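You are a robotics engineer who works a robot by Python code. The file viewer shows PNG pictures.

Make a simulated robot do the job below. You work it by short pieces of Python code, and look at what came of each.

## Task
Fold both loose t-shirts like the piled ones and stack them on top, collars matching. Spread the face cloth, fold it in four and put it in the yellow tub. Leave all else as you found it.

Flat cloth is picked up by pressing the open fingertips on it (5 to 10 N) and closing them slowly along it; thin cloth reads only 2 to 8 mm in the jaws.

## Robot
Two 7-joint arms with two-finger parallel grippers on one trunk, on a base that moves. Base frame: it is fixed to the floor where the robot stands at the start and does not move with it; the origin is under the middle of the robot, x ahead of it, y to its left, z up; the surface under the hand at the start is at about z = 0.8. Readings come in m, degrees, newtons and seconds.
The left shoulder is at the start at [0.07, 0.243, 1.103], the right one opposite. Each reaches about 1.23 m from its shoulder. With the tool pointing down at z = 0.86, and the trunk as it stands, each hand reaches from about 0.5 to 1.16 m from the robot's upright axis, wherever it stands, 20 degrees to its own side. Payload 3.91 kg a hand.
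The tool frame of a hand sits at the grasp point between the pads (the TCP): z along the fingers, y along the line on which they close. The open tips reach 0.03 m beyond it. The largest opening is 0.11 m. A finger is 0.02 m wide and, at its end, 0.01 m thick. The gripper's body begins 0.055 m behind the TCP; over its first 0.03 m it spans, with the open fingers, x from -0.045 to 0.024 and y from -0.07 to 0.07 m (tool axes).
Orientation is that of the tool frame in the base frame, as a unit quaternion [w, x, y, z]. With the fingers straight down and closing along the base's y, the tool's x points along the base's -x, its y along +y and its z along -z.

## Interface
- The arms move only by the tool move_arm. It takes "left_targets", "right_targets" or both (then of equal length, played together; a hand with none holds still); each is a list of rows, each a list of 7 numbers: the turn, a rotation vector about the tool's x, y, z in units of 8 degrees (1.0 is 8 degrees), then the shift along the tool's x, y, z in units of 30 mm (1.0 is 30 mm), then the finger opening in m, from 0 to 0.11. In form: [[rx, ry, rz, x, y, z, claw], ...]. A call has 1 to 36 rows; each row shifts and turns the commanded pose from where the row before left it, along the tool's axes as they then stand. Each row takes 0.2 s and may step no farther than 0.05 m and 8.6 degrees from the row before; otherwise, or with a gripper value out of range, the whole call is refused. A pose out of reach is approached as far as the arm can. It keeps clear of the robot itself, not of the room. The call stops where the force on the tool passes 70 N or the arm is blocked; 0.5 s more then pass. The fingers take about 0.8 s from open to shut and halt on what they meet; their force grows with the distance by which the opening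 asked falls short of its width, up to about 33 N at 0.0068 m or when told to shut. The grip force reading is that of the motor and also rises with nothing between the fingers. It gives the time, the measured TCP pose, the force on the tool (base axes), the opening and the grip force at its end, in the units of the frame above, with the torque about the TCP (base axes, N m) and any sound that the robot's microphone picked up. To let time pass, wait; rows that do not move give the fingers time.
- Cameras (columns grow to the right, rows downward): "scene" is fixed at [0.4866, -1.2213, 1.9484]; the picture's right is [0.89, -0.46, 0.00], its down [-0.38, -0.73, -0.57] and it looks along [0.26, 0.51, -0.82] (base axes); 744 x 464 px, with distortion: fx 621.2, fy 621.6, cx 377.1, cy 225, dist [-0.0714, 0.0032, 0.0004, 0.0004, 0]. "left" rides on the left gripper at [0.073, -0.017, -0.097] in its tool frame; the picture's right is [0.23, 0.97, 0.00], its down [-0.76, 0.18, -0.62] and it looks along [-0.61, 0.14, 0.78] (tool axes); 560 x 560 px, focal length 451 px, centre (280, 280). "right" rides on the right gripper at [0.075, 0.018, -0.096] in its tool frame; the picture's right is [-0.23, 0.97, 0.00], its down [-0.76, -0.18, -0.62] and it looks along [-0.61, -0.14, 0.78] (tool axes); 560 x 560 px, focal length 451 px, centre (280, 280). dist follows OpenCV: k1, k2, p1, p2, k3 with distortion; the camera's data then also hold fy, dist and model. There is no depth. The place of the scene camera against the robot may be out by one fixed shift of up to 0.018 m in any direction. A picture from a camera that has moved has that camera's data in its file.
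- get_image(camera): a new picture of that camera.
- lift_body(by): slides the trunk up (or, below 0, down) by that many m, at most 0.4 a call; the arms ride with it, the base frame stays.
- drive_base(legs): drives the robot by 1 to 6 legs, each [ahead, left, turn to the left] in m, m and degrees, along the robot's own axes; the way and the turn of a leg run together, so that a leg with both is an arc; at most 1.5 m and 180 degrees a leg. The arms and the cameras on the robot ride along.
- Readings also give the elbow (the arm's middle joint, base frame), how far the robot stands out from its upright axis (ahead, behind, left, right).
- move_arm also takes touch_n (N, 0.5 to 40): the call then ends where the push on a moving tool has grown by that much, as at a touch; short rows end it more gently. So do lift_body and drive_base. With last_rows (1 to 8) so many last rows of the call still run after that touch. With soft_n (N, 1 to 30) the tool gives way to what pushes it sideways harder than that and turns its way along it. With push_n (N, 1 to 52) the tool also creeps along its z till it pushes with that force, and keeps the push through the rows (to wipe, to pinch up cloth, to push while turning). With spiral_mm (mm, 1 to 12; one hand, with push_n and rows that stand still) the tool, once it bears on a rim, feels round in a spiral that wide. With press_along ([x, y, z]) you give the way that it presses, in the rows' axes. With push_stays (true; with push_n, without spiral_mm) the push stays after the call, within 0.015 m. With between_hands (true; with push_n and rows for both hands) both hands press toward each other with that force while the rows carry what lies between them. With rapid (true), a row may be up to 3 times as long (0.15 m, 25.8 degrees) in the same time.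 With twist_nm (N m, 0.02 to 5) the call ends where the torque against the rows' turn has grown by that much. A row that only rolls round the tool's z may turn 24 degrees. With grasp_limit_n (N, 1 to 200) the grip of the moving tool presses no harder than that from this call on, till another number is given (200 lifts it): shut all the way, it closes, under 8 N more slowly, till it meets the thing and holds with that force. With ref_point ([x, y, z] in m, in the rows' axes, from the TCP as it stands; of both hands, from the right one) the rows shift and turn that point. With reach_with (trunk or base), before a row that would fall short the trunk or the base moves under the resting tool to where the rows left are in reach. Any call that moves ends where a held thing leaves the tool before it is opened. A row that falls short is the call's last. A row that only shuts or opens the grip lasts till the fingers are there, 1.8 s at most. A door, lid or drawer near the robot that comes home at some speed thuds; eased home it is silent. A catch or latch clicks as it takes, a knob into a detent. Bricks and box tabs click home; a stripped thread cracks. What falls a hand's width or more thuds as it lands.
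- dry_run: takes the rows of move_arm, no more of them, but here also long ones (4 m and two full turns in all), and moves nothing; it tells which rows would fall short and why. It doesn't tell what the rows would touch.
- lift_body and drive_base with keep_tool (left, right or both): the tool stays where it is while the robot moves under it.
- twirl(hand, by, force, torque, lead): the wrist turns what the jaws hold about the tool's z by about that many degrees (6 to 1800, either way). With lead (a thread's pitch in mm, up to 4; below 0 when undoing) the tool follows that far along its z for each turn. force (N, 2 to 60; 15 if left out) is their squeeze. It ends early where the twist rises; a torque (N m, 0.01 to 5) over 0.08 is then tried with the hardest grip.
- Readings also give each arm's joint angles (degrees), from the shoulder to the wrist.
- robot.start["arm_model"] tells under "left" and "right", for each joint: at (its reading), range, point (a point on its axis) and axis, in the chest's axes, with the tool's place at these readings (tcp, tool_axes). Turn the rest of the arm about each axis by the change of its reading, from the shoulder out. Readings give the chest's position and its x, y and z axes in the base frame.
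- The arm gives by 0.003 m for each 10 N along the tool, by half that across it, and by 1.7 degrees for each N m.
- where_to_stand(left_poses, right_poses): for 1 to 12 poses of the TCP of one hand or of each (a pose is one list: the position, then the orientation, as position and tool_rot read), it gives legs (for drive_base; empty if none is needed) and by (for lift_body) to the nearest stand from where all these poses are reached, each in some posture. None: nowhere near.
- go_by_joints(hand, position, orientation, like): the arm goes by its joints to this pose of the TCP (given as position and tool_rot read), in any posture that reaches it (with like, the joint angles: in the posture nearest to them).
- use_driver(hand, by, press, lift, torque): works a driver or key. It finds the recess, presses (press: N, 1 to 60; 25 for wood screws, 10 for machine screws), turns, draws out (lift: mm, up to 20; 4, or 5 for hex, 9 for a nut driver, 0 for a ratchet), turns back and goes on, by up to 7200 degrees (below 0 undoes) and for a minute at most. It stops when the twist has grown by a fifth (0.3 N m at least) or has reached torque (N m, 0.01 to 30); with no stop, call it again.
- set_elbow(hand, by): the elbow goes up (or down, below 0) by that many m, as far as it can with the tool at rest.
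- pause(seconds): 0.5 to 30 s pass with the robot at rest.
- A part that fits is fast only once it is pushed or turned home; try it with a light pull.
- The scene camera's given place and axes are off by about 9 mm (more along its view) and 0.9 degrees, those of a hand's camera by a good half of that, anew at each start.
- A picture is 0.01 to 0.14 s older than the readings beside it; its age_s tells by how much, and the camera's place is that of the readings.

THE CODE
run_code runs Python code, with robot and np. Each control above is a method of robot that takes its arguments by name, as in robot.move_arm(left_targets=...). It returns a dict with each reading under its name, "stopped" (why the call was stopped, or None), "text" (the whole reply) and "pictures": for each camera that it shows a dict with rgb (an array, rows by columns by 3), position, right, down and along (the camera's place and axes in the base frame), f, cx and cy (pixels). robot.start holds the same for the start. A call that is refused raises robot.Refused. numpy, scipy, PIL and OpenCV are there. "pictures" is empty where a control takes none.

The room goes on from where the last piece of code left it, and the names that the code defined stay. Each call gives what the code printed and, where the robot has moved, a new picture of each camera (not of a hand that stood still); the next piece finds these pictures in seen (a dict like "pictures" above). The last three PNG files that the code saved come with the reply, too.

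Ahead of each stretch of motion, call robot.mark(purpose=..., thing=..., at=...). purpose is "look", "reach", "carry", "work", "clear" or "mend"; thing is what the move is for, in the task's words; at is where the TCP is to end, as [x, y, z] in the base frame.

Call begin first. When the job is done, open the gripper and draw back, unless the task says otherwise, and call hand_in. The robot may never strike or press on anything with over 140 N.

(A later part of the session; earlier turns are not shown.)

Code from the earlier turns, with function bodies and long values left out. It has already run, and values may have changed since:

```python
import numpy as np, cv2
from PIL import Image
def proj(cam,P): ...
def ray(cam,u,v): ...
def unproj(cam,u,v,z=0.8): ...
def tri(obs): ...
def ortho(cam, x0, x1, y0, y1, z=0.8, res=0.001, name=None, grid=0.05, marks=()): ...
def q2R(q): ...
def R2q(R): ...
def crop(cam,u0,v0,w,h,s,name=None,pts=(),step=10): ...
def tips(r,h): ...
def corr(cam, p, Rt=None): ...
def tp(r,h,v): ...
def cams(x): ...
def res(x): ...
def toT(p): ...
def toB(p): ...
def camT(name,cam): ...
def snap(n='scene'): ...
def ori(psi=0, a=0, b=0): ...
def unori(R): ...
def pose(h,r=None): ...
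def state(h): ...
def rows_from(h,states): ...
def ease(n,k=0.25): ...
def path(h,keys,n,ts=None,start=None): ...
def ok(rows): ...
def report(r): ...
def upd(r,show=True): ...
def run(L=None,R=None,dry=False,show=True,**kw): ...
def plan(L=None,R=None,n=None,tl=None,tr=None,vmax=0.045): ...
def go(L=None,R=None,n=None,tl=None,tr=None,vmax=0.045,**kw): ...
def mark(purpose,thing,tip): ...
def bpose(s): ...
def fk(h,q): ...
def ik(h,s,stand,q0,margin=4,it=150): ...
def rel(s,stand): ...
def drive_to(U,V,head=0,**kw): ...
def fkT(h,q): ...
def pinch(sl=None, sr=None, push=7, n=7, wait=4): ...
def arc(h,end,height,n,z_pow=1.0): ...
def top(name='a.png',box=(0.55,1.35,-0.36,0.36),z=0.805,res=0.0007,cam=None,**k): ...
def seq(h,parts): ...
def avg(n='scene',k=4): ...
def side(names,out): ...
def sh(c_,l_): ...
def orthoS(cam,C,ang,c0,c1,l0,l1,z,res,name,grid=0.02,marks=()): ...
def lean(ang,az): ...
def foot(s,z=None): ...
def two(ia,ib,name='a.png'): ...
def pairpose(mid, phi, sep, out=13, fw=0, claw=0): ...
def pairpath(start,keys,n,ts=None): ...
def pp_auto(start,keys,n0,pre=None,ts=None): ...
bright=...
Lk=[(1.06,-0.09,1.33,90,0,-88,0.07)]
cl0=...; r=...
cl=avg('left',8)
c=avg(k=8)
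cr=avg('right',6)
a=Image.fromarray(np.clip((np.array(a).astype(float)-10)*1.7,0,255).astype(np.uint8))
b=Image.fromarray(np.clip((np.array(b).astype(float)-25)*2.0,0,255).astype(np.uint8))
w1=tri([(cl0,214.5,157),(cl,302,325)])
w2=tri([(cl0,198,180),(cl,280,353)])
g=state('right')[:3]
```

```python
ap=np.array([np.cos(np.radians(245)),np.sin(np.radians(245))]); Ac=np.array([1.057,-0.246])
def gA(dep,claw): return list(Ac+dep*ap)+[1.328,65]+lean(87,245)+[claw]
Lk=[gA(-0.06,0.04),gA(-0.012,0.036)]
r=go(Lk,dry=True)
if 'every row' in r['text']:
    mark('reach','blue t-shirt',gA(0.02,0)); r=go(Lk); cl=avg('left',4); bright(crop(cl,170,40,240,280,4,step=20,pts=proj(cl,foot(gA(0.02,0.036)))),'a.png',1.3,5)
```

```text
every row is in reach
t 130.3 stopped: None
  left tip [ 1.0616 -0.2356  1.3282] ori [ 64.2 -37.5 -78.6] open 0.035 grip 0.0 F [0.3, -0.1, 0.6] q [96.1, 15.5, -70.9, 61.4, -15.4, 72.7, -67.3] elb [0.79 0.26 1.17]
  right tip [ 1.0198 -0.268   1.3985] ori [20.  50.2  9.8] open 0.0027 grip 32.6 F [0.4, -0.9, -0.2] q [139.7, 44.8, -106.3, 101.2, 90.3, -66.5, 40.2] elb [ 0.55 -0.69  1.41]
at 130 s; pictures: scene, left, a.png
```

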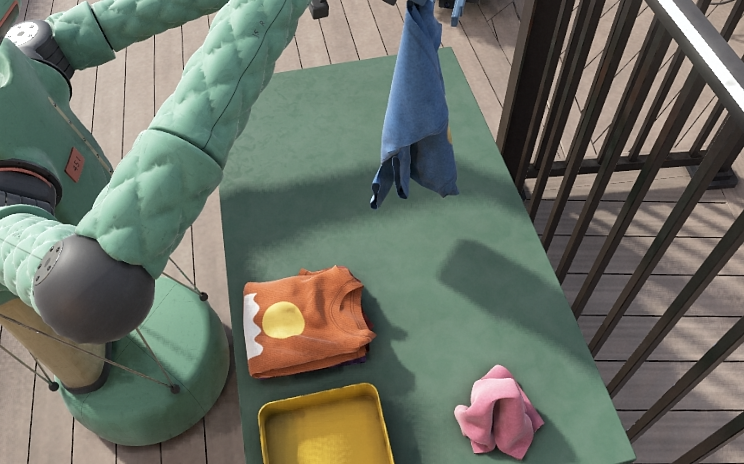

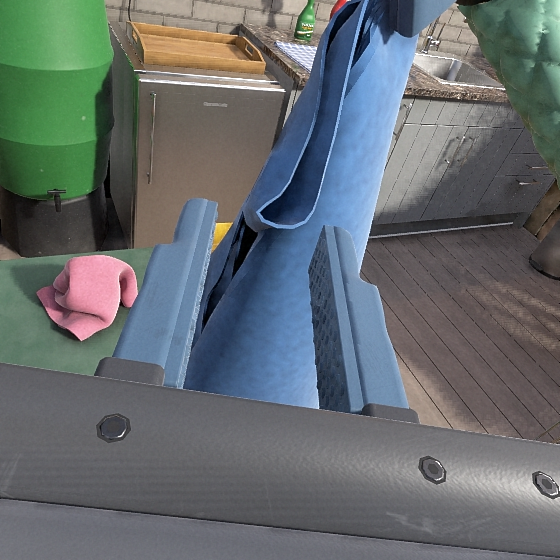

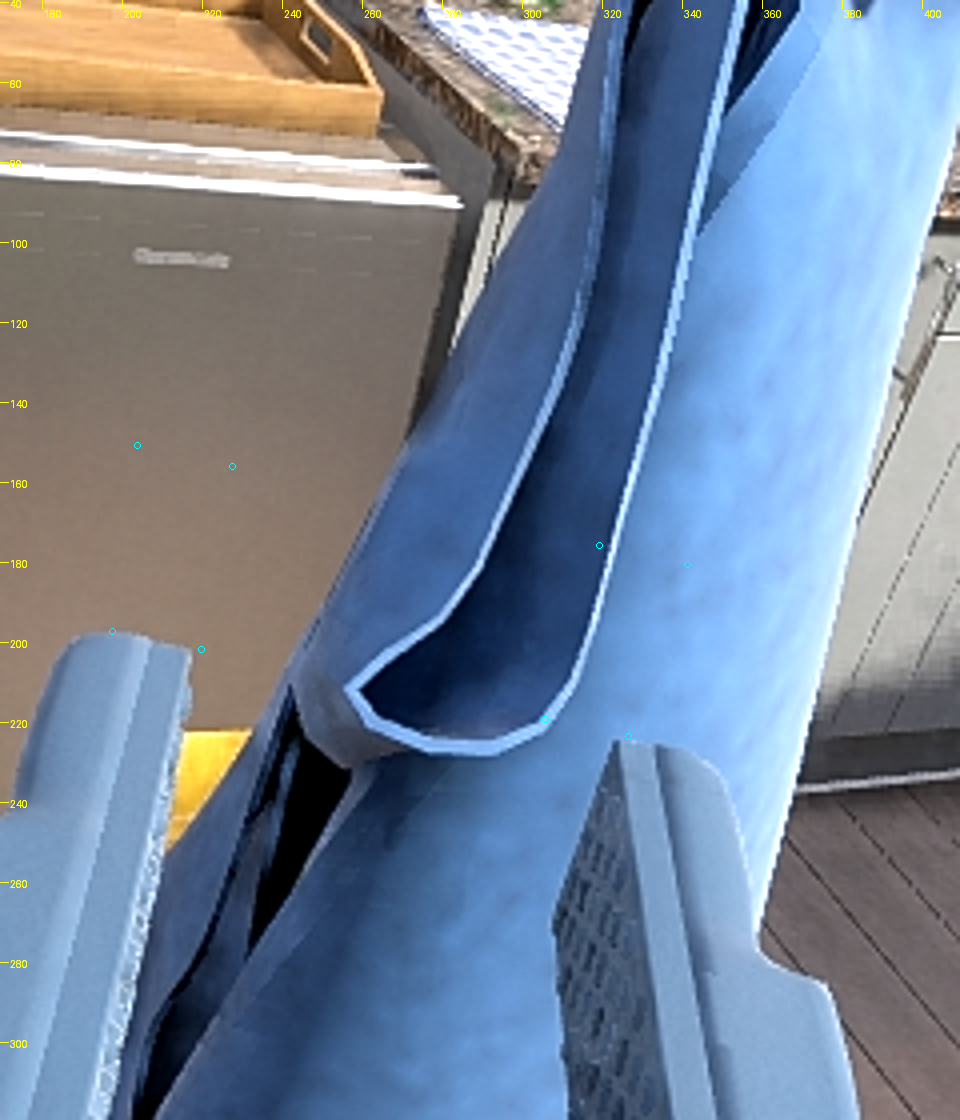

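```python
Ac=np.array([1.055,-0.245])
pl=seq('left',[([gA(0.019,0.036)],4),([gA(0.019,0.0)],4)]); pl[-2:,6]=0
mark('reach','blue t-shirt',pl[-1]); r=run(pl)
```

```text
t 133.4 stopped: None
  left tip [ 1.0474 -0.262   1.3285] ori [ 65.4 -36.6 -79.3] open 0.0027 grip 33.2 F [0.5, 0.2, 0.5] q [95.9, 14.7, -70.8, 63.7, -16.0, 69.3, -66.2] elb [0.79 0.26 1.17]
  right tip [ 1.0197 -0.2678  1.3986] ori [20.  50.2  9.8] open 0.0027 grip 32.6 F [0.3, -0.9, -0.2] q [139.7, 44.8, -106.3, 101.2, 90.3, -66.5, 40.2] elb [ 0.55 -0.69  1.41]
at 133 s; pictures: scene, left
```

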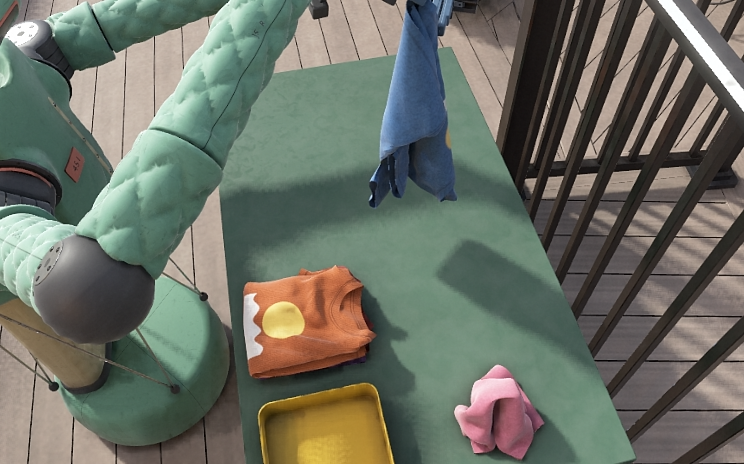

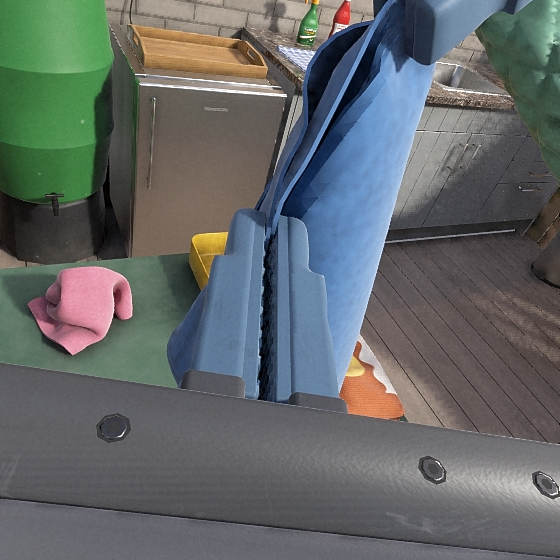

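```python
r0=state('right');l0=state('left')
Rk=[(0.97,-0.28,1.42,22,52,12,0.05),(0.88,-0.33,1.36,60,60,25,0.06),(0.85,-0.34,1.22,150,62,35,0.06)]
# roll of the right hand: keep it small, camera stays on the robot's left
Rk=[(0.97,-0.28,1.425,20,52,12,0.05),(0.87,-0.32,1.36,-5,58,22,0.06),(0.84,-0.33,1.17,-30,62,28,0.06)]
Lk=[(1.05,-0.255,1.345,65)+tuple(lean(84,245))+(0,),(1.05,-0.22,1.42,65)+tuple(lean(66,245))+(0,),(1.05,-0.2,1.445,65)+tuple(lean(55,245))+(0,)]
pl,pr=plan(Lk,Rk,tl=[.25,.6,1],tr=[.25,.6,1],vmax=0.04)
pl=np.vstack([[l0]*2,pl]); r0[6]=0.04; pr=np.vstack([[r0]*2,pr]); pr[:,6]=np.maximum(pr[:,6],0.04)
r=run(pl,pr,dry=True)
if 'every row' in r['text']:
    mark('reach','blue t-shirt',Rk[-1]); r=run(pl,pr)
```

```text
every row is in reach
t 138.1 stopped: None
  left tip [ 1.0497 -0.2006  1.4457] ori [ 65.1 -23.1 -49.7] open 0.0027 grip 32.9 F [0.3, -0.1, 0.4] q [115.9, 9.3, -80.7, 44.2, -28.0, 95.4, -60.3] elb [0.75 0.2  1.34]
  right tip [ 0.8391 -0.3295  1.1703] ori [-30.2  61.8  27.8] open 0.0585 grip 0.1 F [0.0, -0.8, 0.6] q [129.4, 76.5, -108.3, 142.0, 56.6, -49.1, 115.5] elb [ 0.41 -0.85  1.2 ]
at 138 s; pictures: scene, right, left
```

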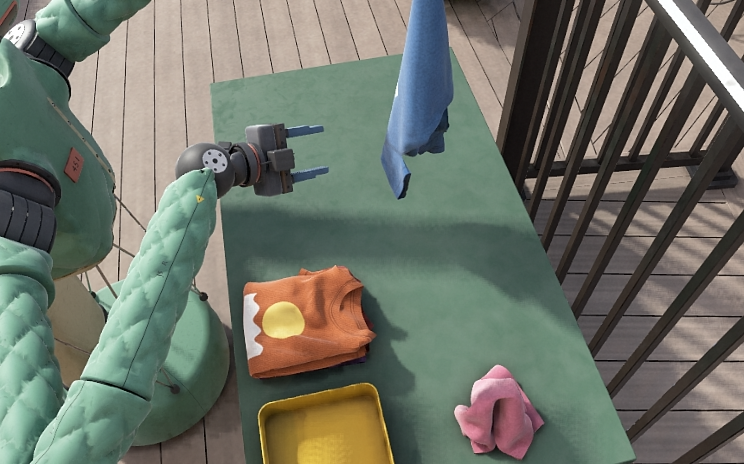

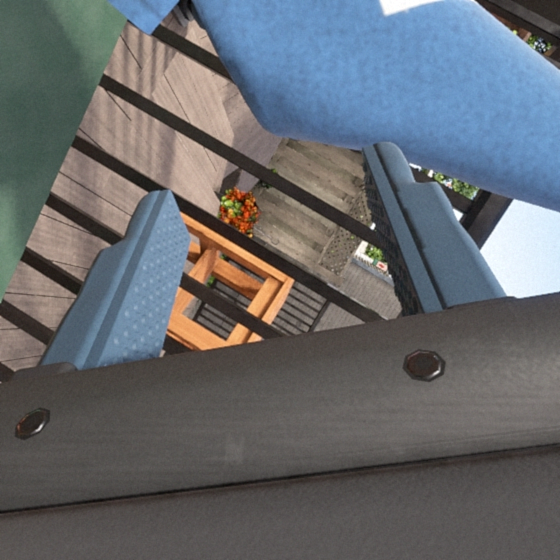

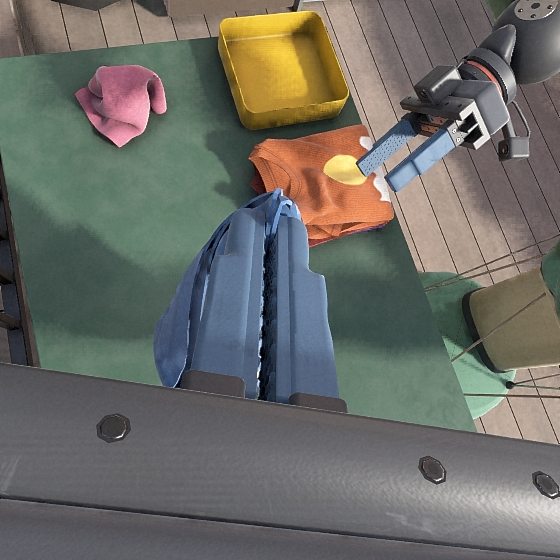

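```python
c=avg(k=8);cr=avg('right',4);cl=avg('left',4)
def enh(im,g=1.6,o=10): return Image.fromarray(np.clip((np.array(im).astype(float)-o)*g,0,255).astype(np.uint8))
two(enh(crop(c,370,0,100,210,5.5,step=10),1.8,20),enh(crop(cl,140,170,200,240,4.5,step=20)),'a.png')
```

```text
at 138 s; pictures: a.png
```

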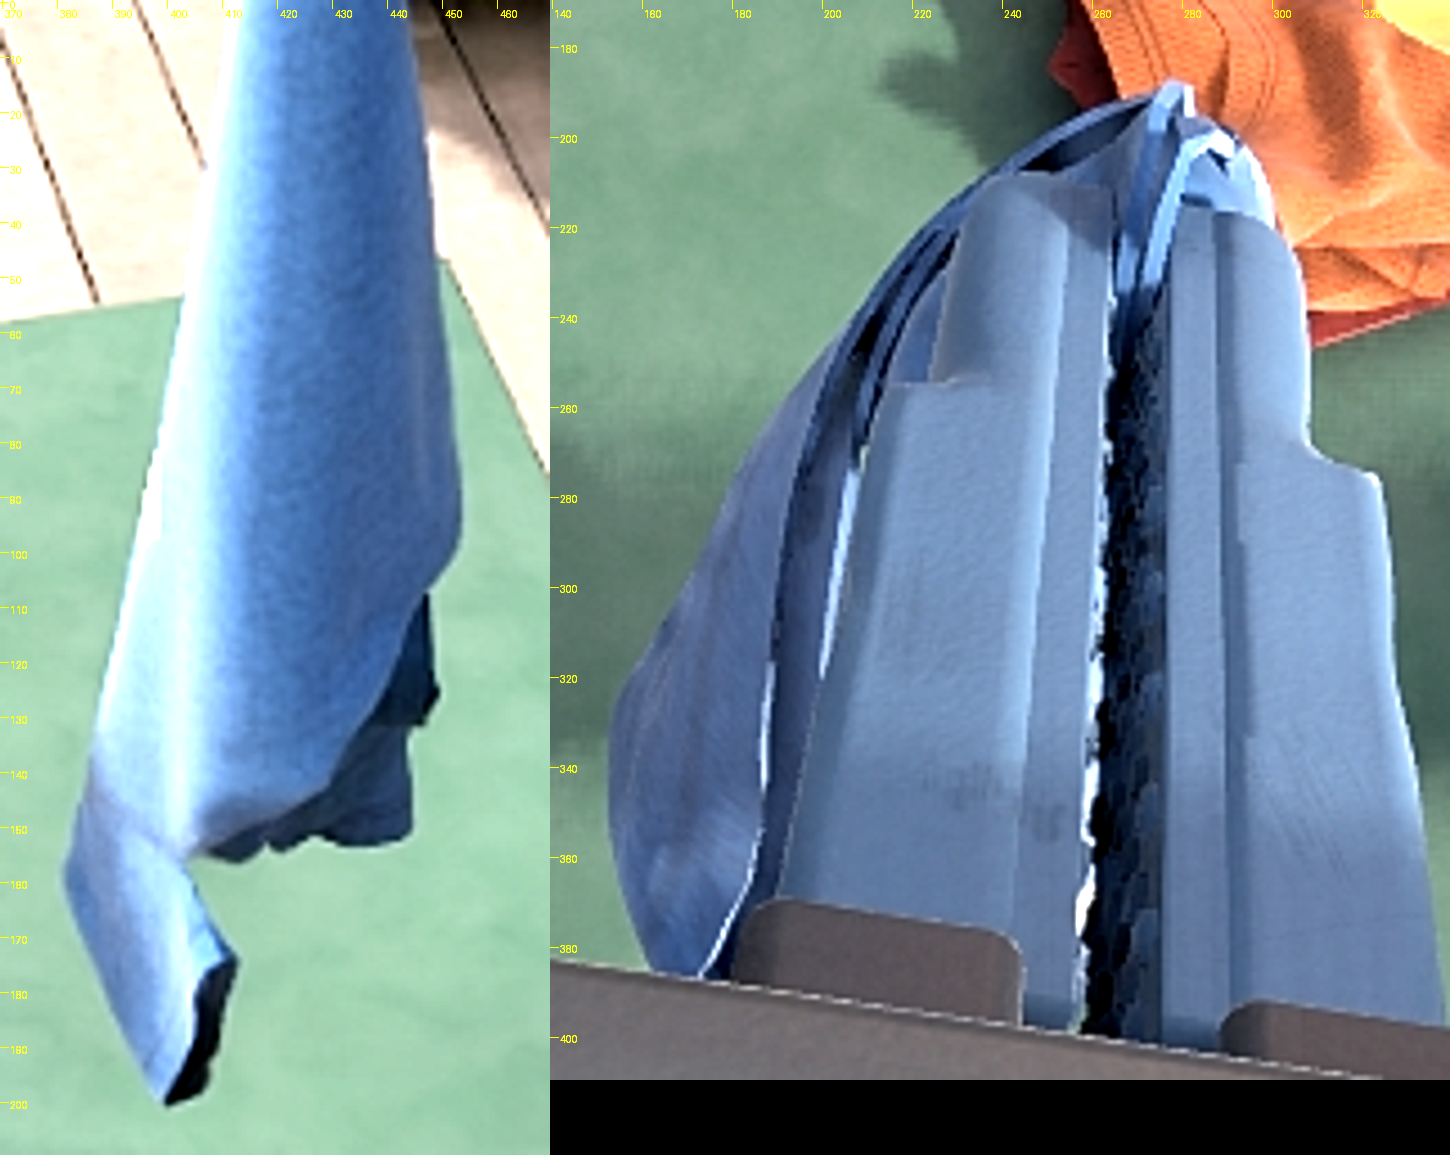

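```python
Lk=[(1.05-0.02*t,-0.2,1.445,65+130*t)+tuple(lean(55-8*t,245+130*t))+(0,) for t in(0.25,0.5,0.75,1)]
Rk=[(0.88,-0.39,1.14,20,45,48,0.06),(0.95,-0.43,1.10,75)+tuple(lean(66,75))+(0.06,)]
pl,pr=plan(Lk,Rk,n=24)
r=run(pl,pr,dry=True)
if 'every row' in r['text']:
    mark('reach','blue t-shirt',Rk[-1]); r=run(pl,pr)
```

```text
every row is in reach
t 143.8 stopped: None
  left tip [ 1.0294 -0.1999  1.4449] ori [-165.2   45.2   12. ] open 0.0027 grip 33.2 F [0.2, 0.6, -1.1] q [149.5, 3.2, -120.7, 75.1, -72.5, 75.1, 74.7] elb [0.56 0.15 1.56]
  right tip [ 0.9511 -0.4301  1.1002] ori [75.1 17.2 63.6] open 0.0585 grip 0.1 F [0.2, -0.6, 0.2] q [110.7, 75.0, -104.6, 105.6, 151.2, -50.9, -63.4] elb [ 0.45 -0.85  1.16]
at 144 s; pictures: scene, right, left
```

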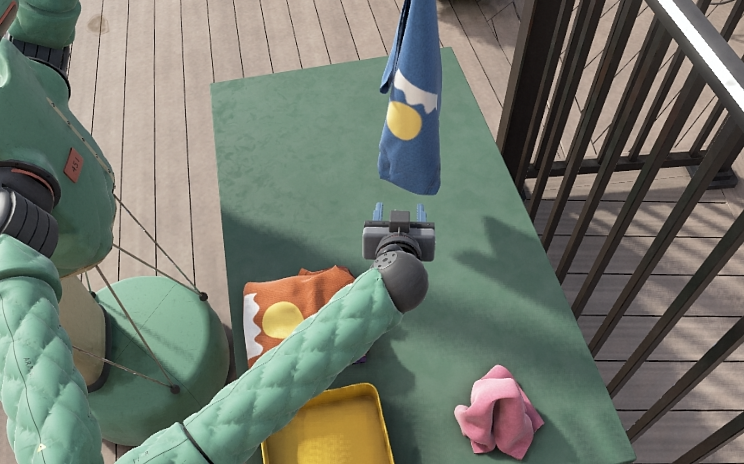

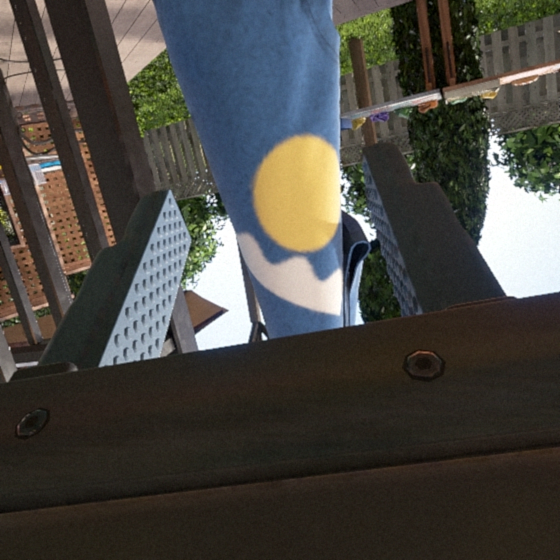

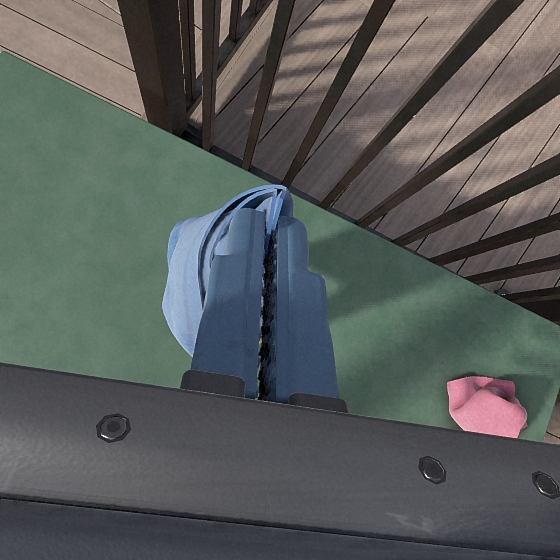

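```python
c=avg(k=8);cr=avg('right',6);cl=avg('left',4)
two(enh(crop(c,365,0,80,130,8,step=10),1.6,15),enh(crop(cr,300,190,100,150,7,step=10),2.0,10),'a.png')
print(tri([(c,382,91),(cr,366,242)]),tri([(c,386,93),(cr,357,244)]))
```

```text
(array([ 0.971146  , -0.2045138 ,  1.16424952]), [0.0009204417971534303, 0.0009204417971537405]) (array([ 0.97730442, -0.21075913,  1.16362233]), [0.0009733327837325121, 0.0009733327837324208])
at 145 s; pictures: a.png
```

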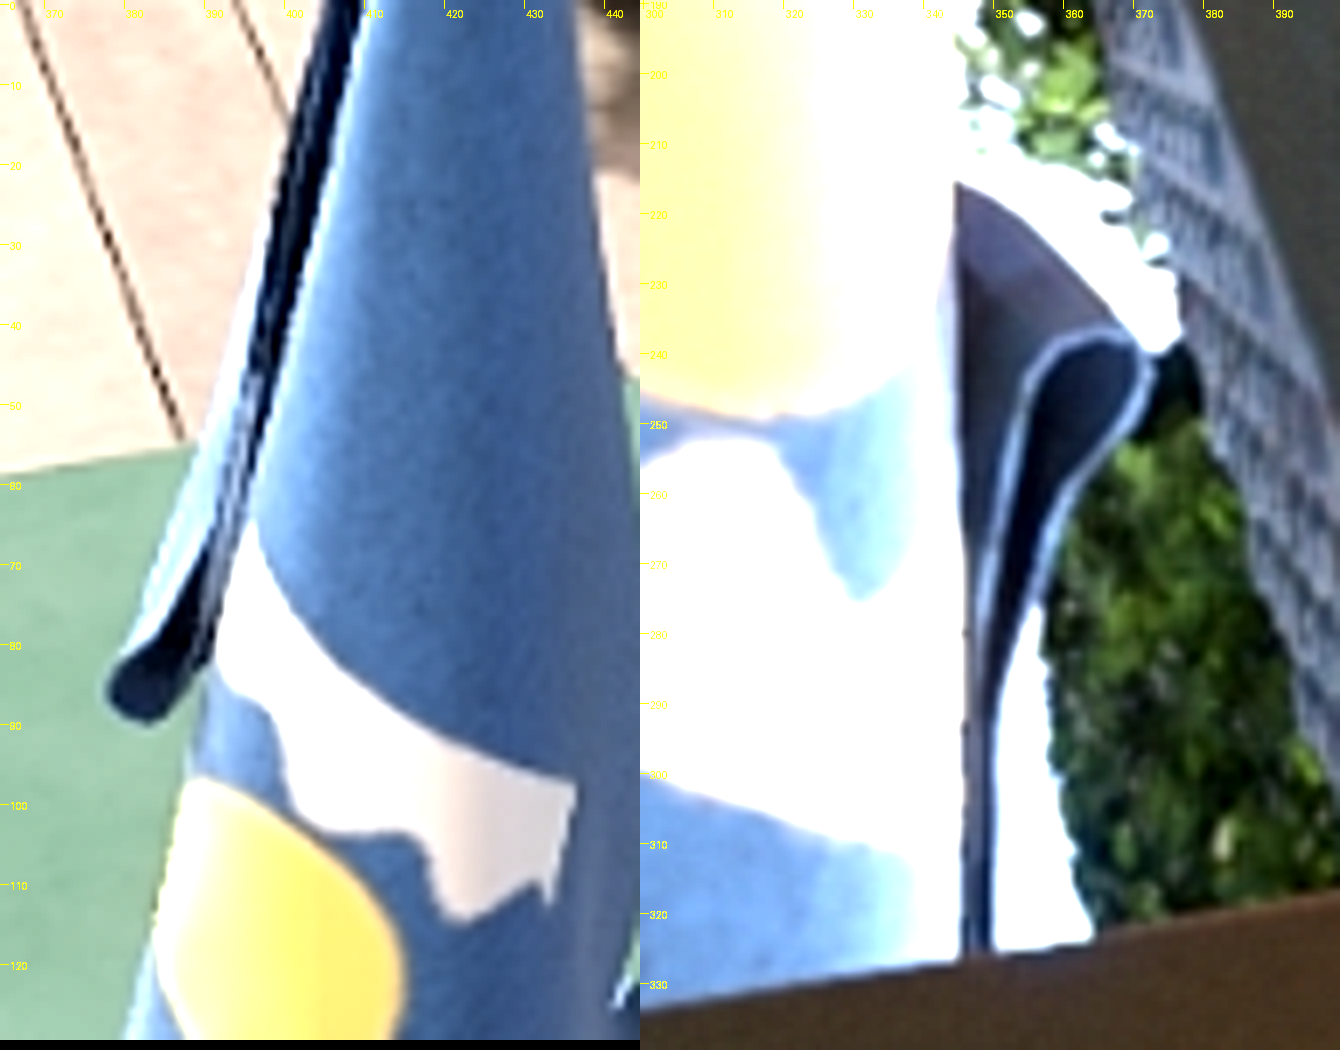

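```python
r=upd(robot.pause(seconds=1.5),False)
c=avg(k=4);cr=avg('right',4)
two(enh(crop(c,365,0,80,130,8,step=10),1.6,15),enh(crop(cr,300,190,100,150,7,step=10),1.6,10),'a.png')
```

```text
at 146 s; pictures: scene, a.png
```

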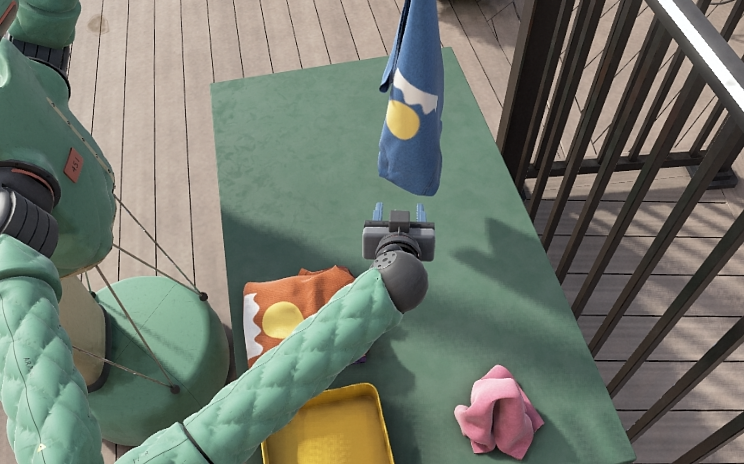

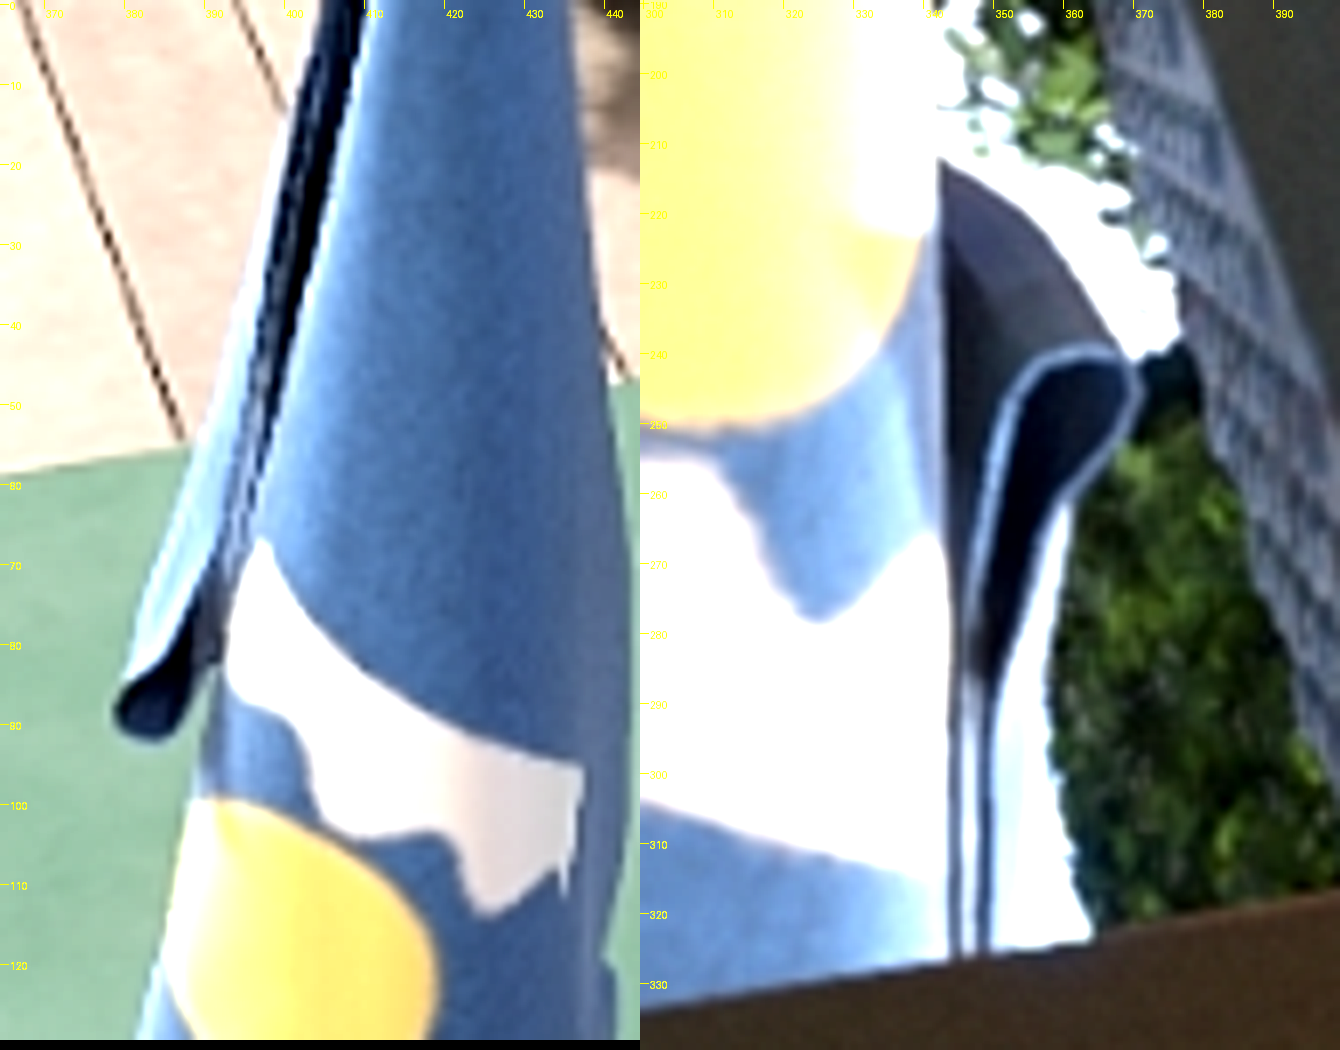

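```python
b1=tri([(c,379,89.5),(cr,370,244)]);b2=tri([(c,383,92),(cr,361,239.5)]);b3=tri([(c,387,87),(cr,352,248)]);print(b1,b2,b3)
Bc=(b1[0]+b3[0])/2+[0,0,0.003]
def gB(dep,claw,az=68,ln=78):
    R=ori(az,*lean(ln,az)); return list(Bc+dep*R[:,2])+[az]+lean(ln,az)+[claw]
Rk=[gB(-0.09,0.04),gB(-0.03,0.036)]
r=go(R=Rk,dry=True)
if 'every row' in r['text']:
    mark('reach','blue t-shirt',gB(0.018,0)); r=go(R=Rk); cr=avg('right',3); c=avg(k=3)
    two(enh(crop(c,360,40,80,100,8,step=10),1.4,15),enh(crop(cr,170,60,220,220,4,step=20,pts=np.vstack([proj(cr,foot(gB(0.018,0.036))),proj(cr,[b1[0],b2[0],b3[0]])])),1.4,10),'a.png')
```

```text
(array([ 0.96732257, -0.20219375,  1.16672897]), [0.0004217285575454247, 0.0004217285575455599]) (array([ 0.9738734 , -0.20484724,  1.16153891]), [5.1475846604845565e-05, 5.147584660523298e-05]) (array([ 0.98290863, -0.20066104,  1.16838916]), [0.0003848739224834831, 0.00038487392248354727])
every row is in reach
t 148.2 stopped: None
  left tip [ 1.0294 -0.2006  1.445 ] ori [-165.2   45.3   12.1] open 0.0027 grip 32.8 F [-0.1, 0.4, -1.2] q [149.6, 3.1, -120.7, 75.0, -72.4, 75.1, 74.6] elb [0.56 0.15 1.56]
  right tip [ 0.9623 -0.2294  1.1778] ori [68.2 28.9 72.5] open 0.0367 grip 0.1 F [0.3, -0.4, 0.2] q [104.4, 63.6, -93.3, 115.0, 141.4, -23.7, -42.5] elb [ 0.54 -0.8   1.17]
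at 149 s; pictures: scene, right, a.png
```

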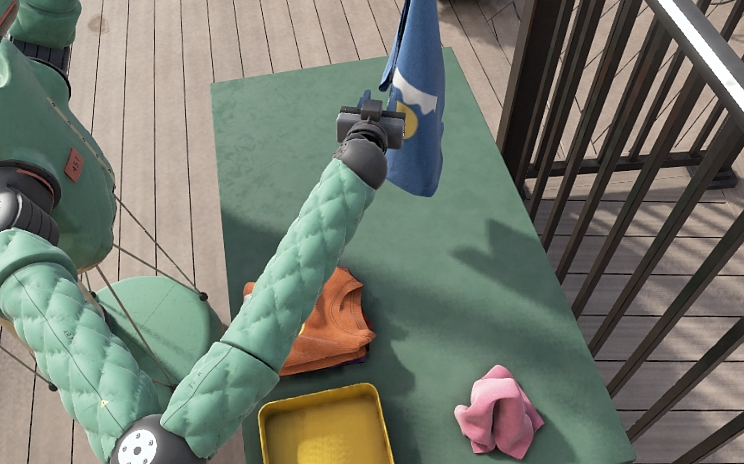

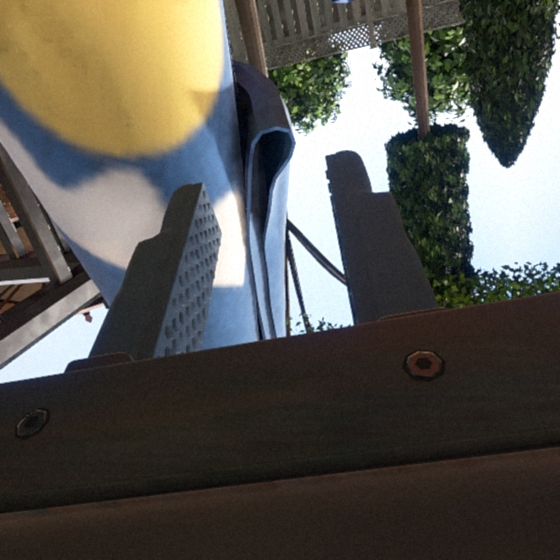

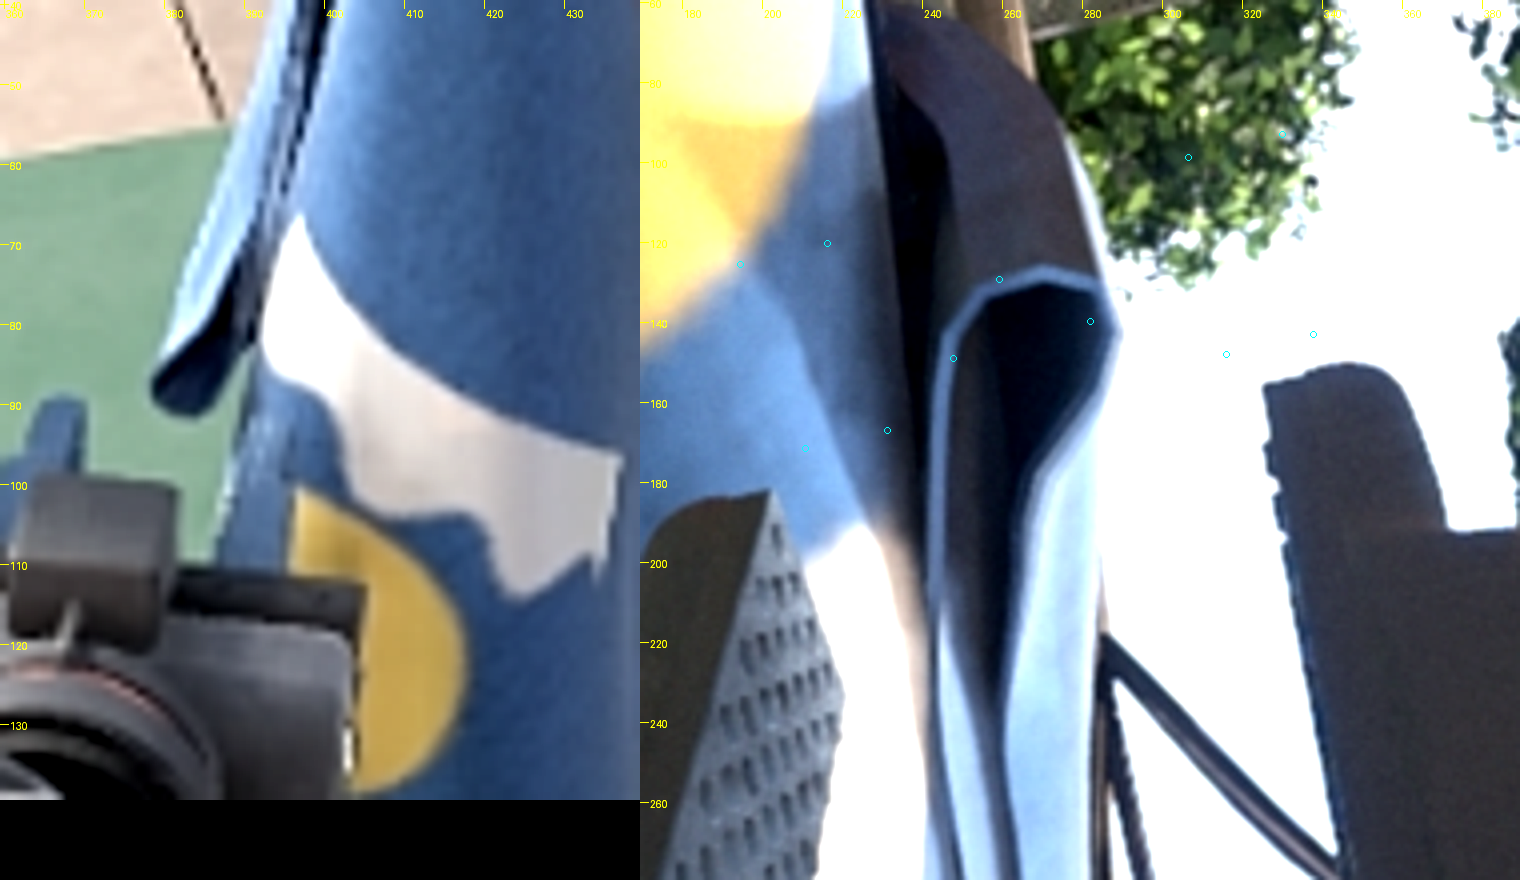

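```python
Bc=Bc+0.006*ori(68,*lean(78,68))[:,1]
pr=seq('right',[([gB(0.02,0.036)],5)]); mark('reach','blue t-shirt',pr[-1]); r=run(R=pr)
cr=avg('right',2); enh(crop(cr,170,100,220,220,4,step=20),1.4,10).save('a.png')
```

```text
t 150.4 stopped: None
  left tip [ 1.0295 -0.1999  1.445 ] ori [-165.2   45.2   12. ] open 0.0027 grip 32.6 F [0.5, 0.2, -1.2] q [149.6, 3.1, -120.7, 75.0, -72.4, 75.1, 74.6] elb [0.56 0.15 1.56]
  right tip [ 0.9773 -0.181   1.1666] ori [68.2 28.9 72.5] open 0.0367 grip 0.0 F [0.2, -0.6, 0.4] q [105.3, 58.6, -96.1, 114.0, 139.0, -19.2, -40.1] elb [ 0.58 -0.78  1.18]
at 151 s; pictures: scene, right, a.png
```

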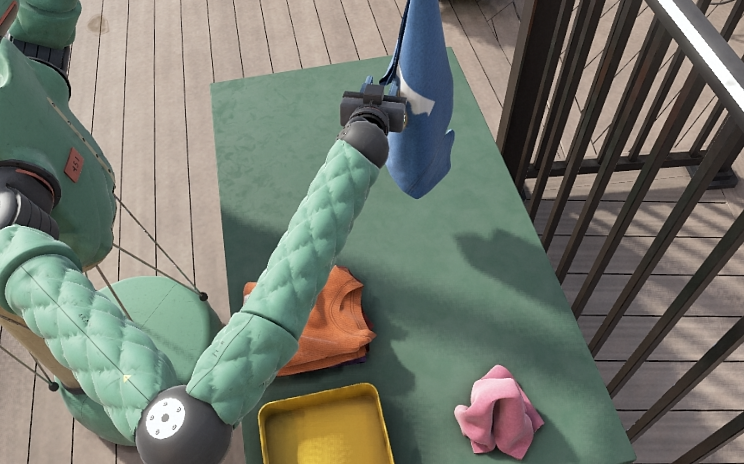

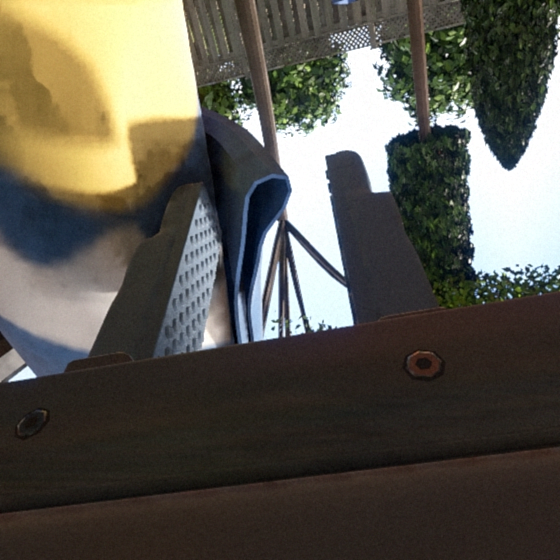

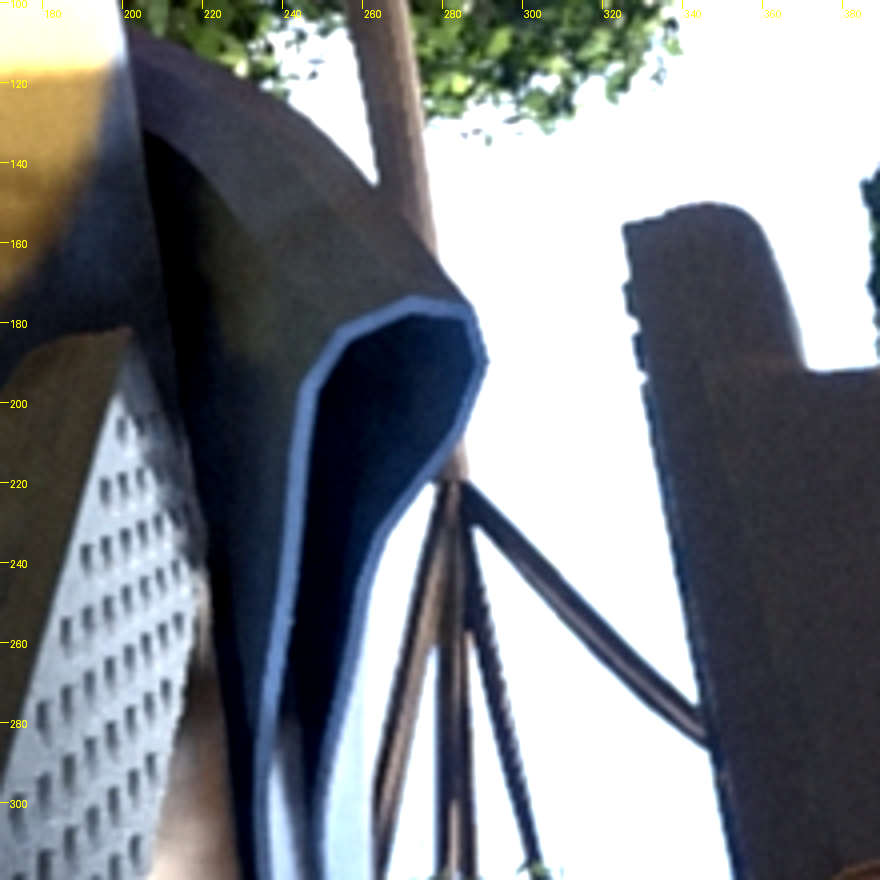

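```python
c=avg(k=4);cr=avg('right',2)
R=ori(*state('right')[3:6]);tp_=state('right')[:3]
pts=[]
for uv in[(291,190),(272,175),(246,198)]:
    for dep in(-0.02,-0.01,0,0.01):
        d_=ray(cr,*uv); t=((tp_+dep*R[:,2]-cr['position'])@R[:,2])/(d_@R[:,2]); P=cr['position']+t*d_; print(uv,dep,np.round(R.T@(P-tp_),3),np.round(proj(c,P),1))
two(enh(crop(c,355,55,55,50,14,step=5),1.4,15),enh(crop(cr,170,100,220,220,3,step=20),1.4,10))
```

```text
(291, 190) -0.02 [ 0.011  0.008 -0.02 ] [[375.6  91.2]]
(291, 190) -0.01 [ 0.006  0.008 -0.01 ] [[377.   86.1]]
(291, 190) 0 [ 0.001  0.007 -0.   ] [[378.4  81.2]]
(291, 190) 0.01 [-0.005  0.006  0.01 ] [[379.8  76.2]]
(272, 175) -0.02 [ 0.016  0.005 -0.02 ] [[377.6  93.8]]
(272, 175) -0.01 [ 0.011  0.003 -0.01 ] [[379.2  89.1]]
(272, 175) 0 [0.007 0.002 0.   ] [[380.7  84.3]]
(272, 175) 0.01 [0.002 0.001 0.01 ] [[382.3  79.6]]
(246, 198) -0.02 [ 0.011 -0.004 -0.02 ] [[382.1  92.1]]
(246, 198) -0.01 [ 0.006 -0.006 -0.01 ] [[384.   87.1]]
(246, 198) 0 [ 0.001 -0.008  0.   ] [[386.   82.2]]
(246, 198) 0.01 [-0.004 -0.01   0.01 ] [[387.9  77.3]]
at 154 s; pictures: a.png
```

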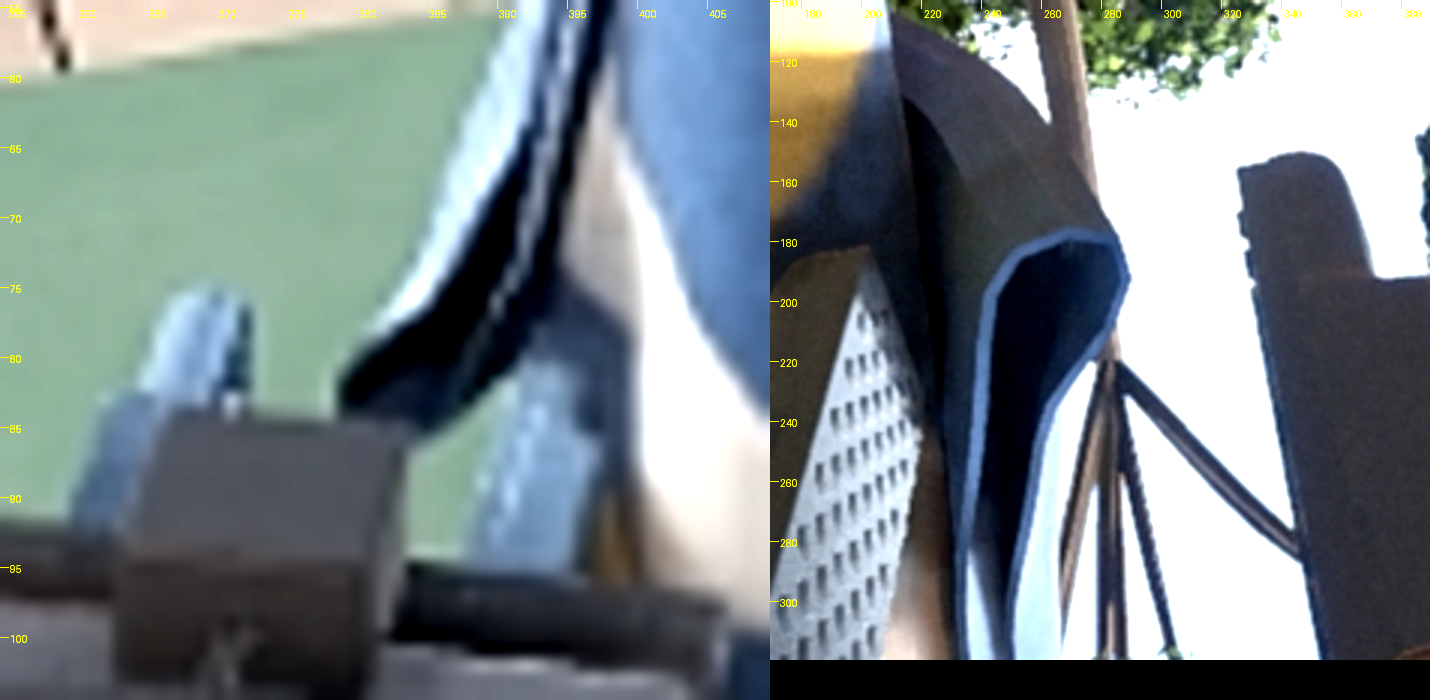

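```python
s=state('right'); k1=s.copy();k1[:3]+=0.009*R[:,1];k1[6]=0.032; k2=k1.copy();k2[:3]+=0.009*R[:,2]+0.002*R[:,1]
pr=seq('right',[([k1],3),([k2],3)]); r=run(R=pr)
c=avg(k=2);cr=avg('right',2)
R=ori(*state('right')[3:6]);tp_=state('right')[:3]
two(enh(crop(c,350,50,55,50,14,step=5),1.4,15),enh(crop(cr,170,100,220,220,3,step=20),1.4,10))
```

```text
t 155.5 stopped: None
  left tip [ 1.0296 -0.1999  1.4449] ori [-165.2   45.2   12. ] open 0.0027 grip 32.4 F [0.3, 0.3, -1.1] q [149.6, 3.1, -120.7, 75.0, -72.4, 75.1, 74.6] elb [0.56 0.15 1.56]
  right tip [ 0.9708 -0.169   1.165 ] ori [68.2 28.9 72.5] open 0.0337 grip 0.2 F [0.2, -0.5, 0.3] q [106.3, 57.9, -97.4, 115.0, 137.4, -17.6, -37.9] elb [ 0.59 -0.77  1.19]
at 156 s; pictures: scene, right, a.png
```

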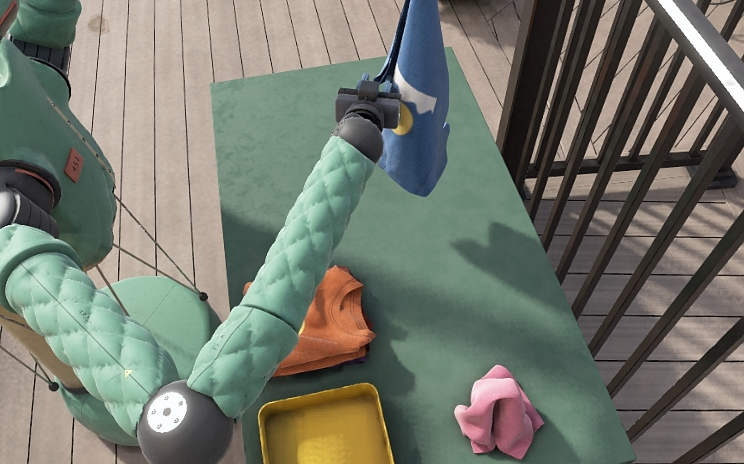

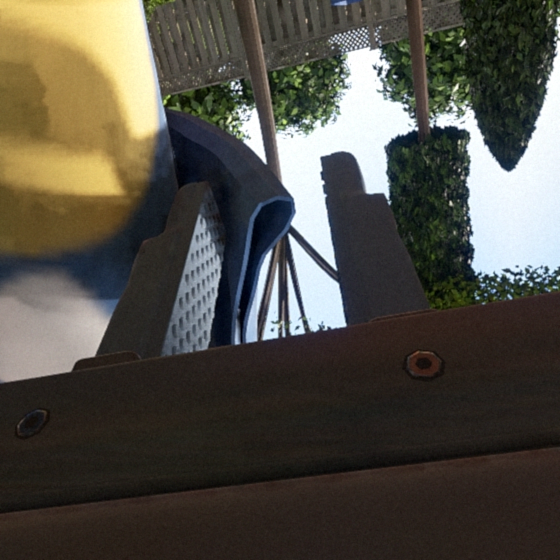

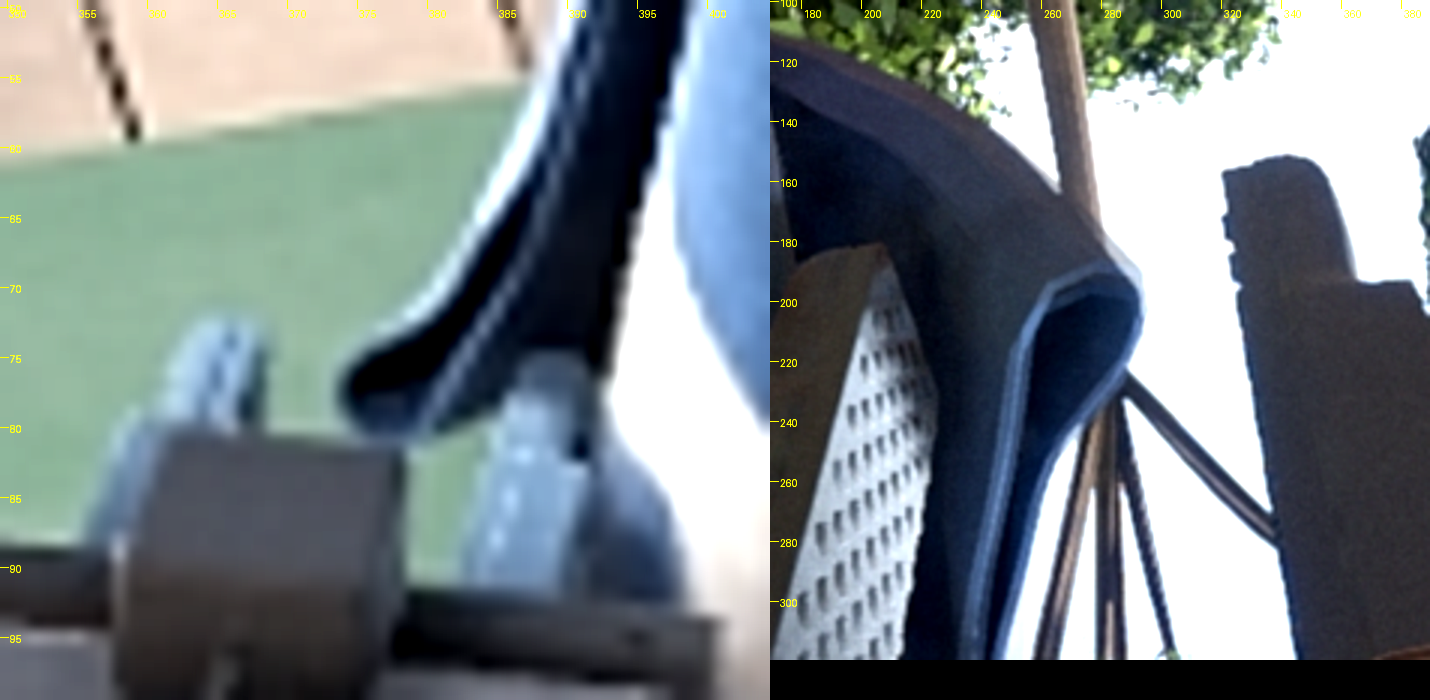

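```python
s=state('right'); piv=s[:3]-0.017*R[:,1]
def gP(az,claw,dep=0):
    R_=ori(az,*lean(78,az)); return list(piv+max(claw,0.003)/2*R_[:,1]+dep*R_[:,2])+[az]+lean(78,az)+[claw]
pr=seq('right',[([gP(50,0.034),gP(33,0.034,0.003)],7),([gP(33,0.0,0.005)],4)]); pr[-2:,6]=0
r=run(R=pr,dry=True)
if 'every row' in r['text']: r=run(R=pr)
```

```text
every row is in reach
t 162.3 stopped: None
  left tip [ 1.0295 -0.1997  1.4449] ori [-165.2   45.2   12. ] open 0.0027 grip 32.5 F [0.4, 0.3, -1.2] q [149.6, 3.0, -120.8, 74.9, -72.3, 75.1, 74.6] elb [0.56 0.15 1.56]
  right tip [ 0.9898 -0.1706  1.1637] ori [32.9 65.6 42.1] open 0.0027 grip 25.7 F [0.2, -0.4, 0.3] q [83.3, 52.5, -68.4, 125.7, 37.5, -49.1, 56.9] elb [ 0.63 -0.74  1.07]
at 162 s; pictures: scene, right
```

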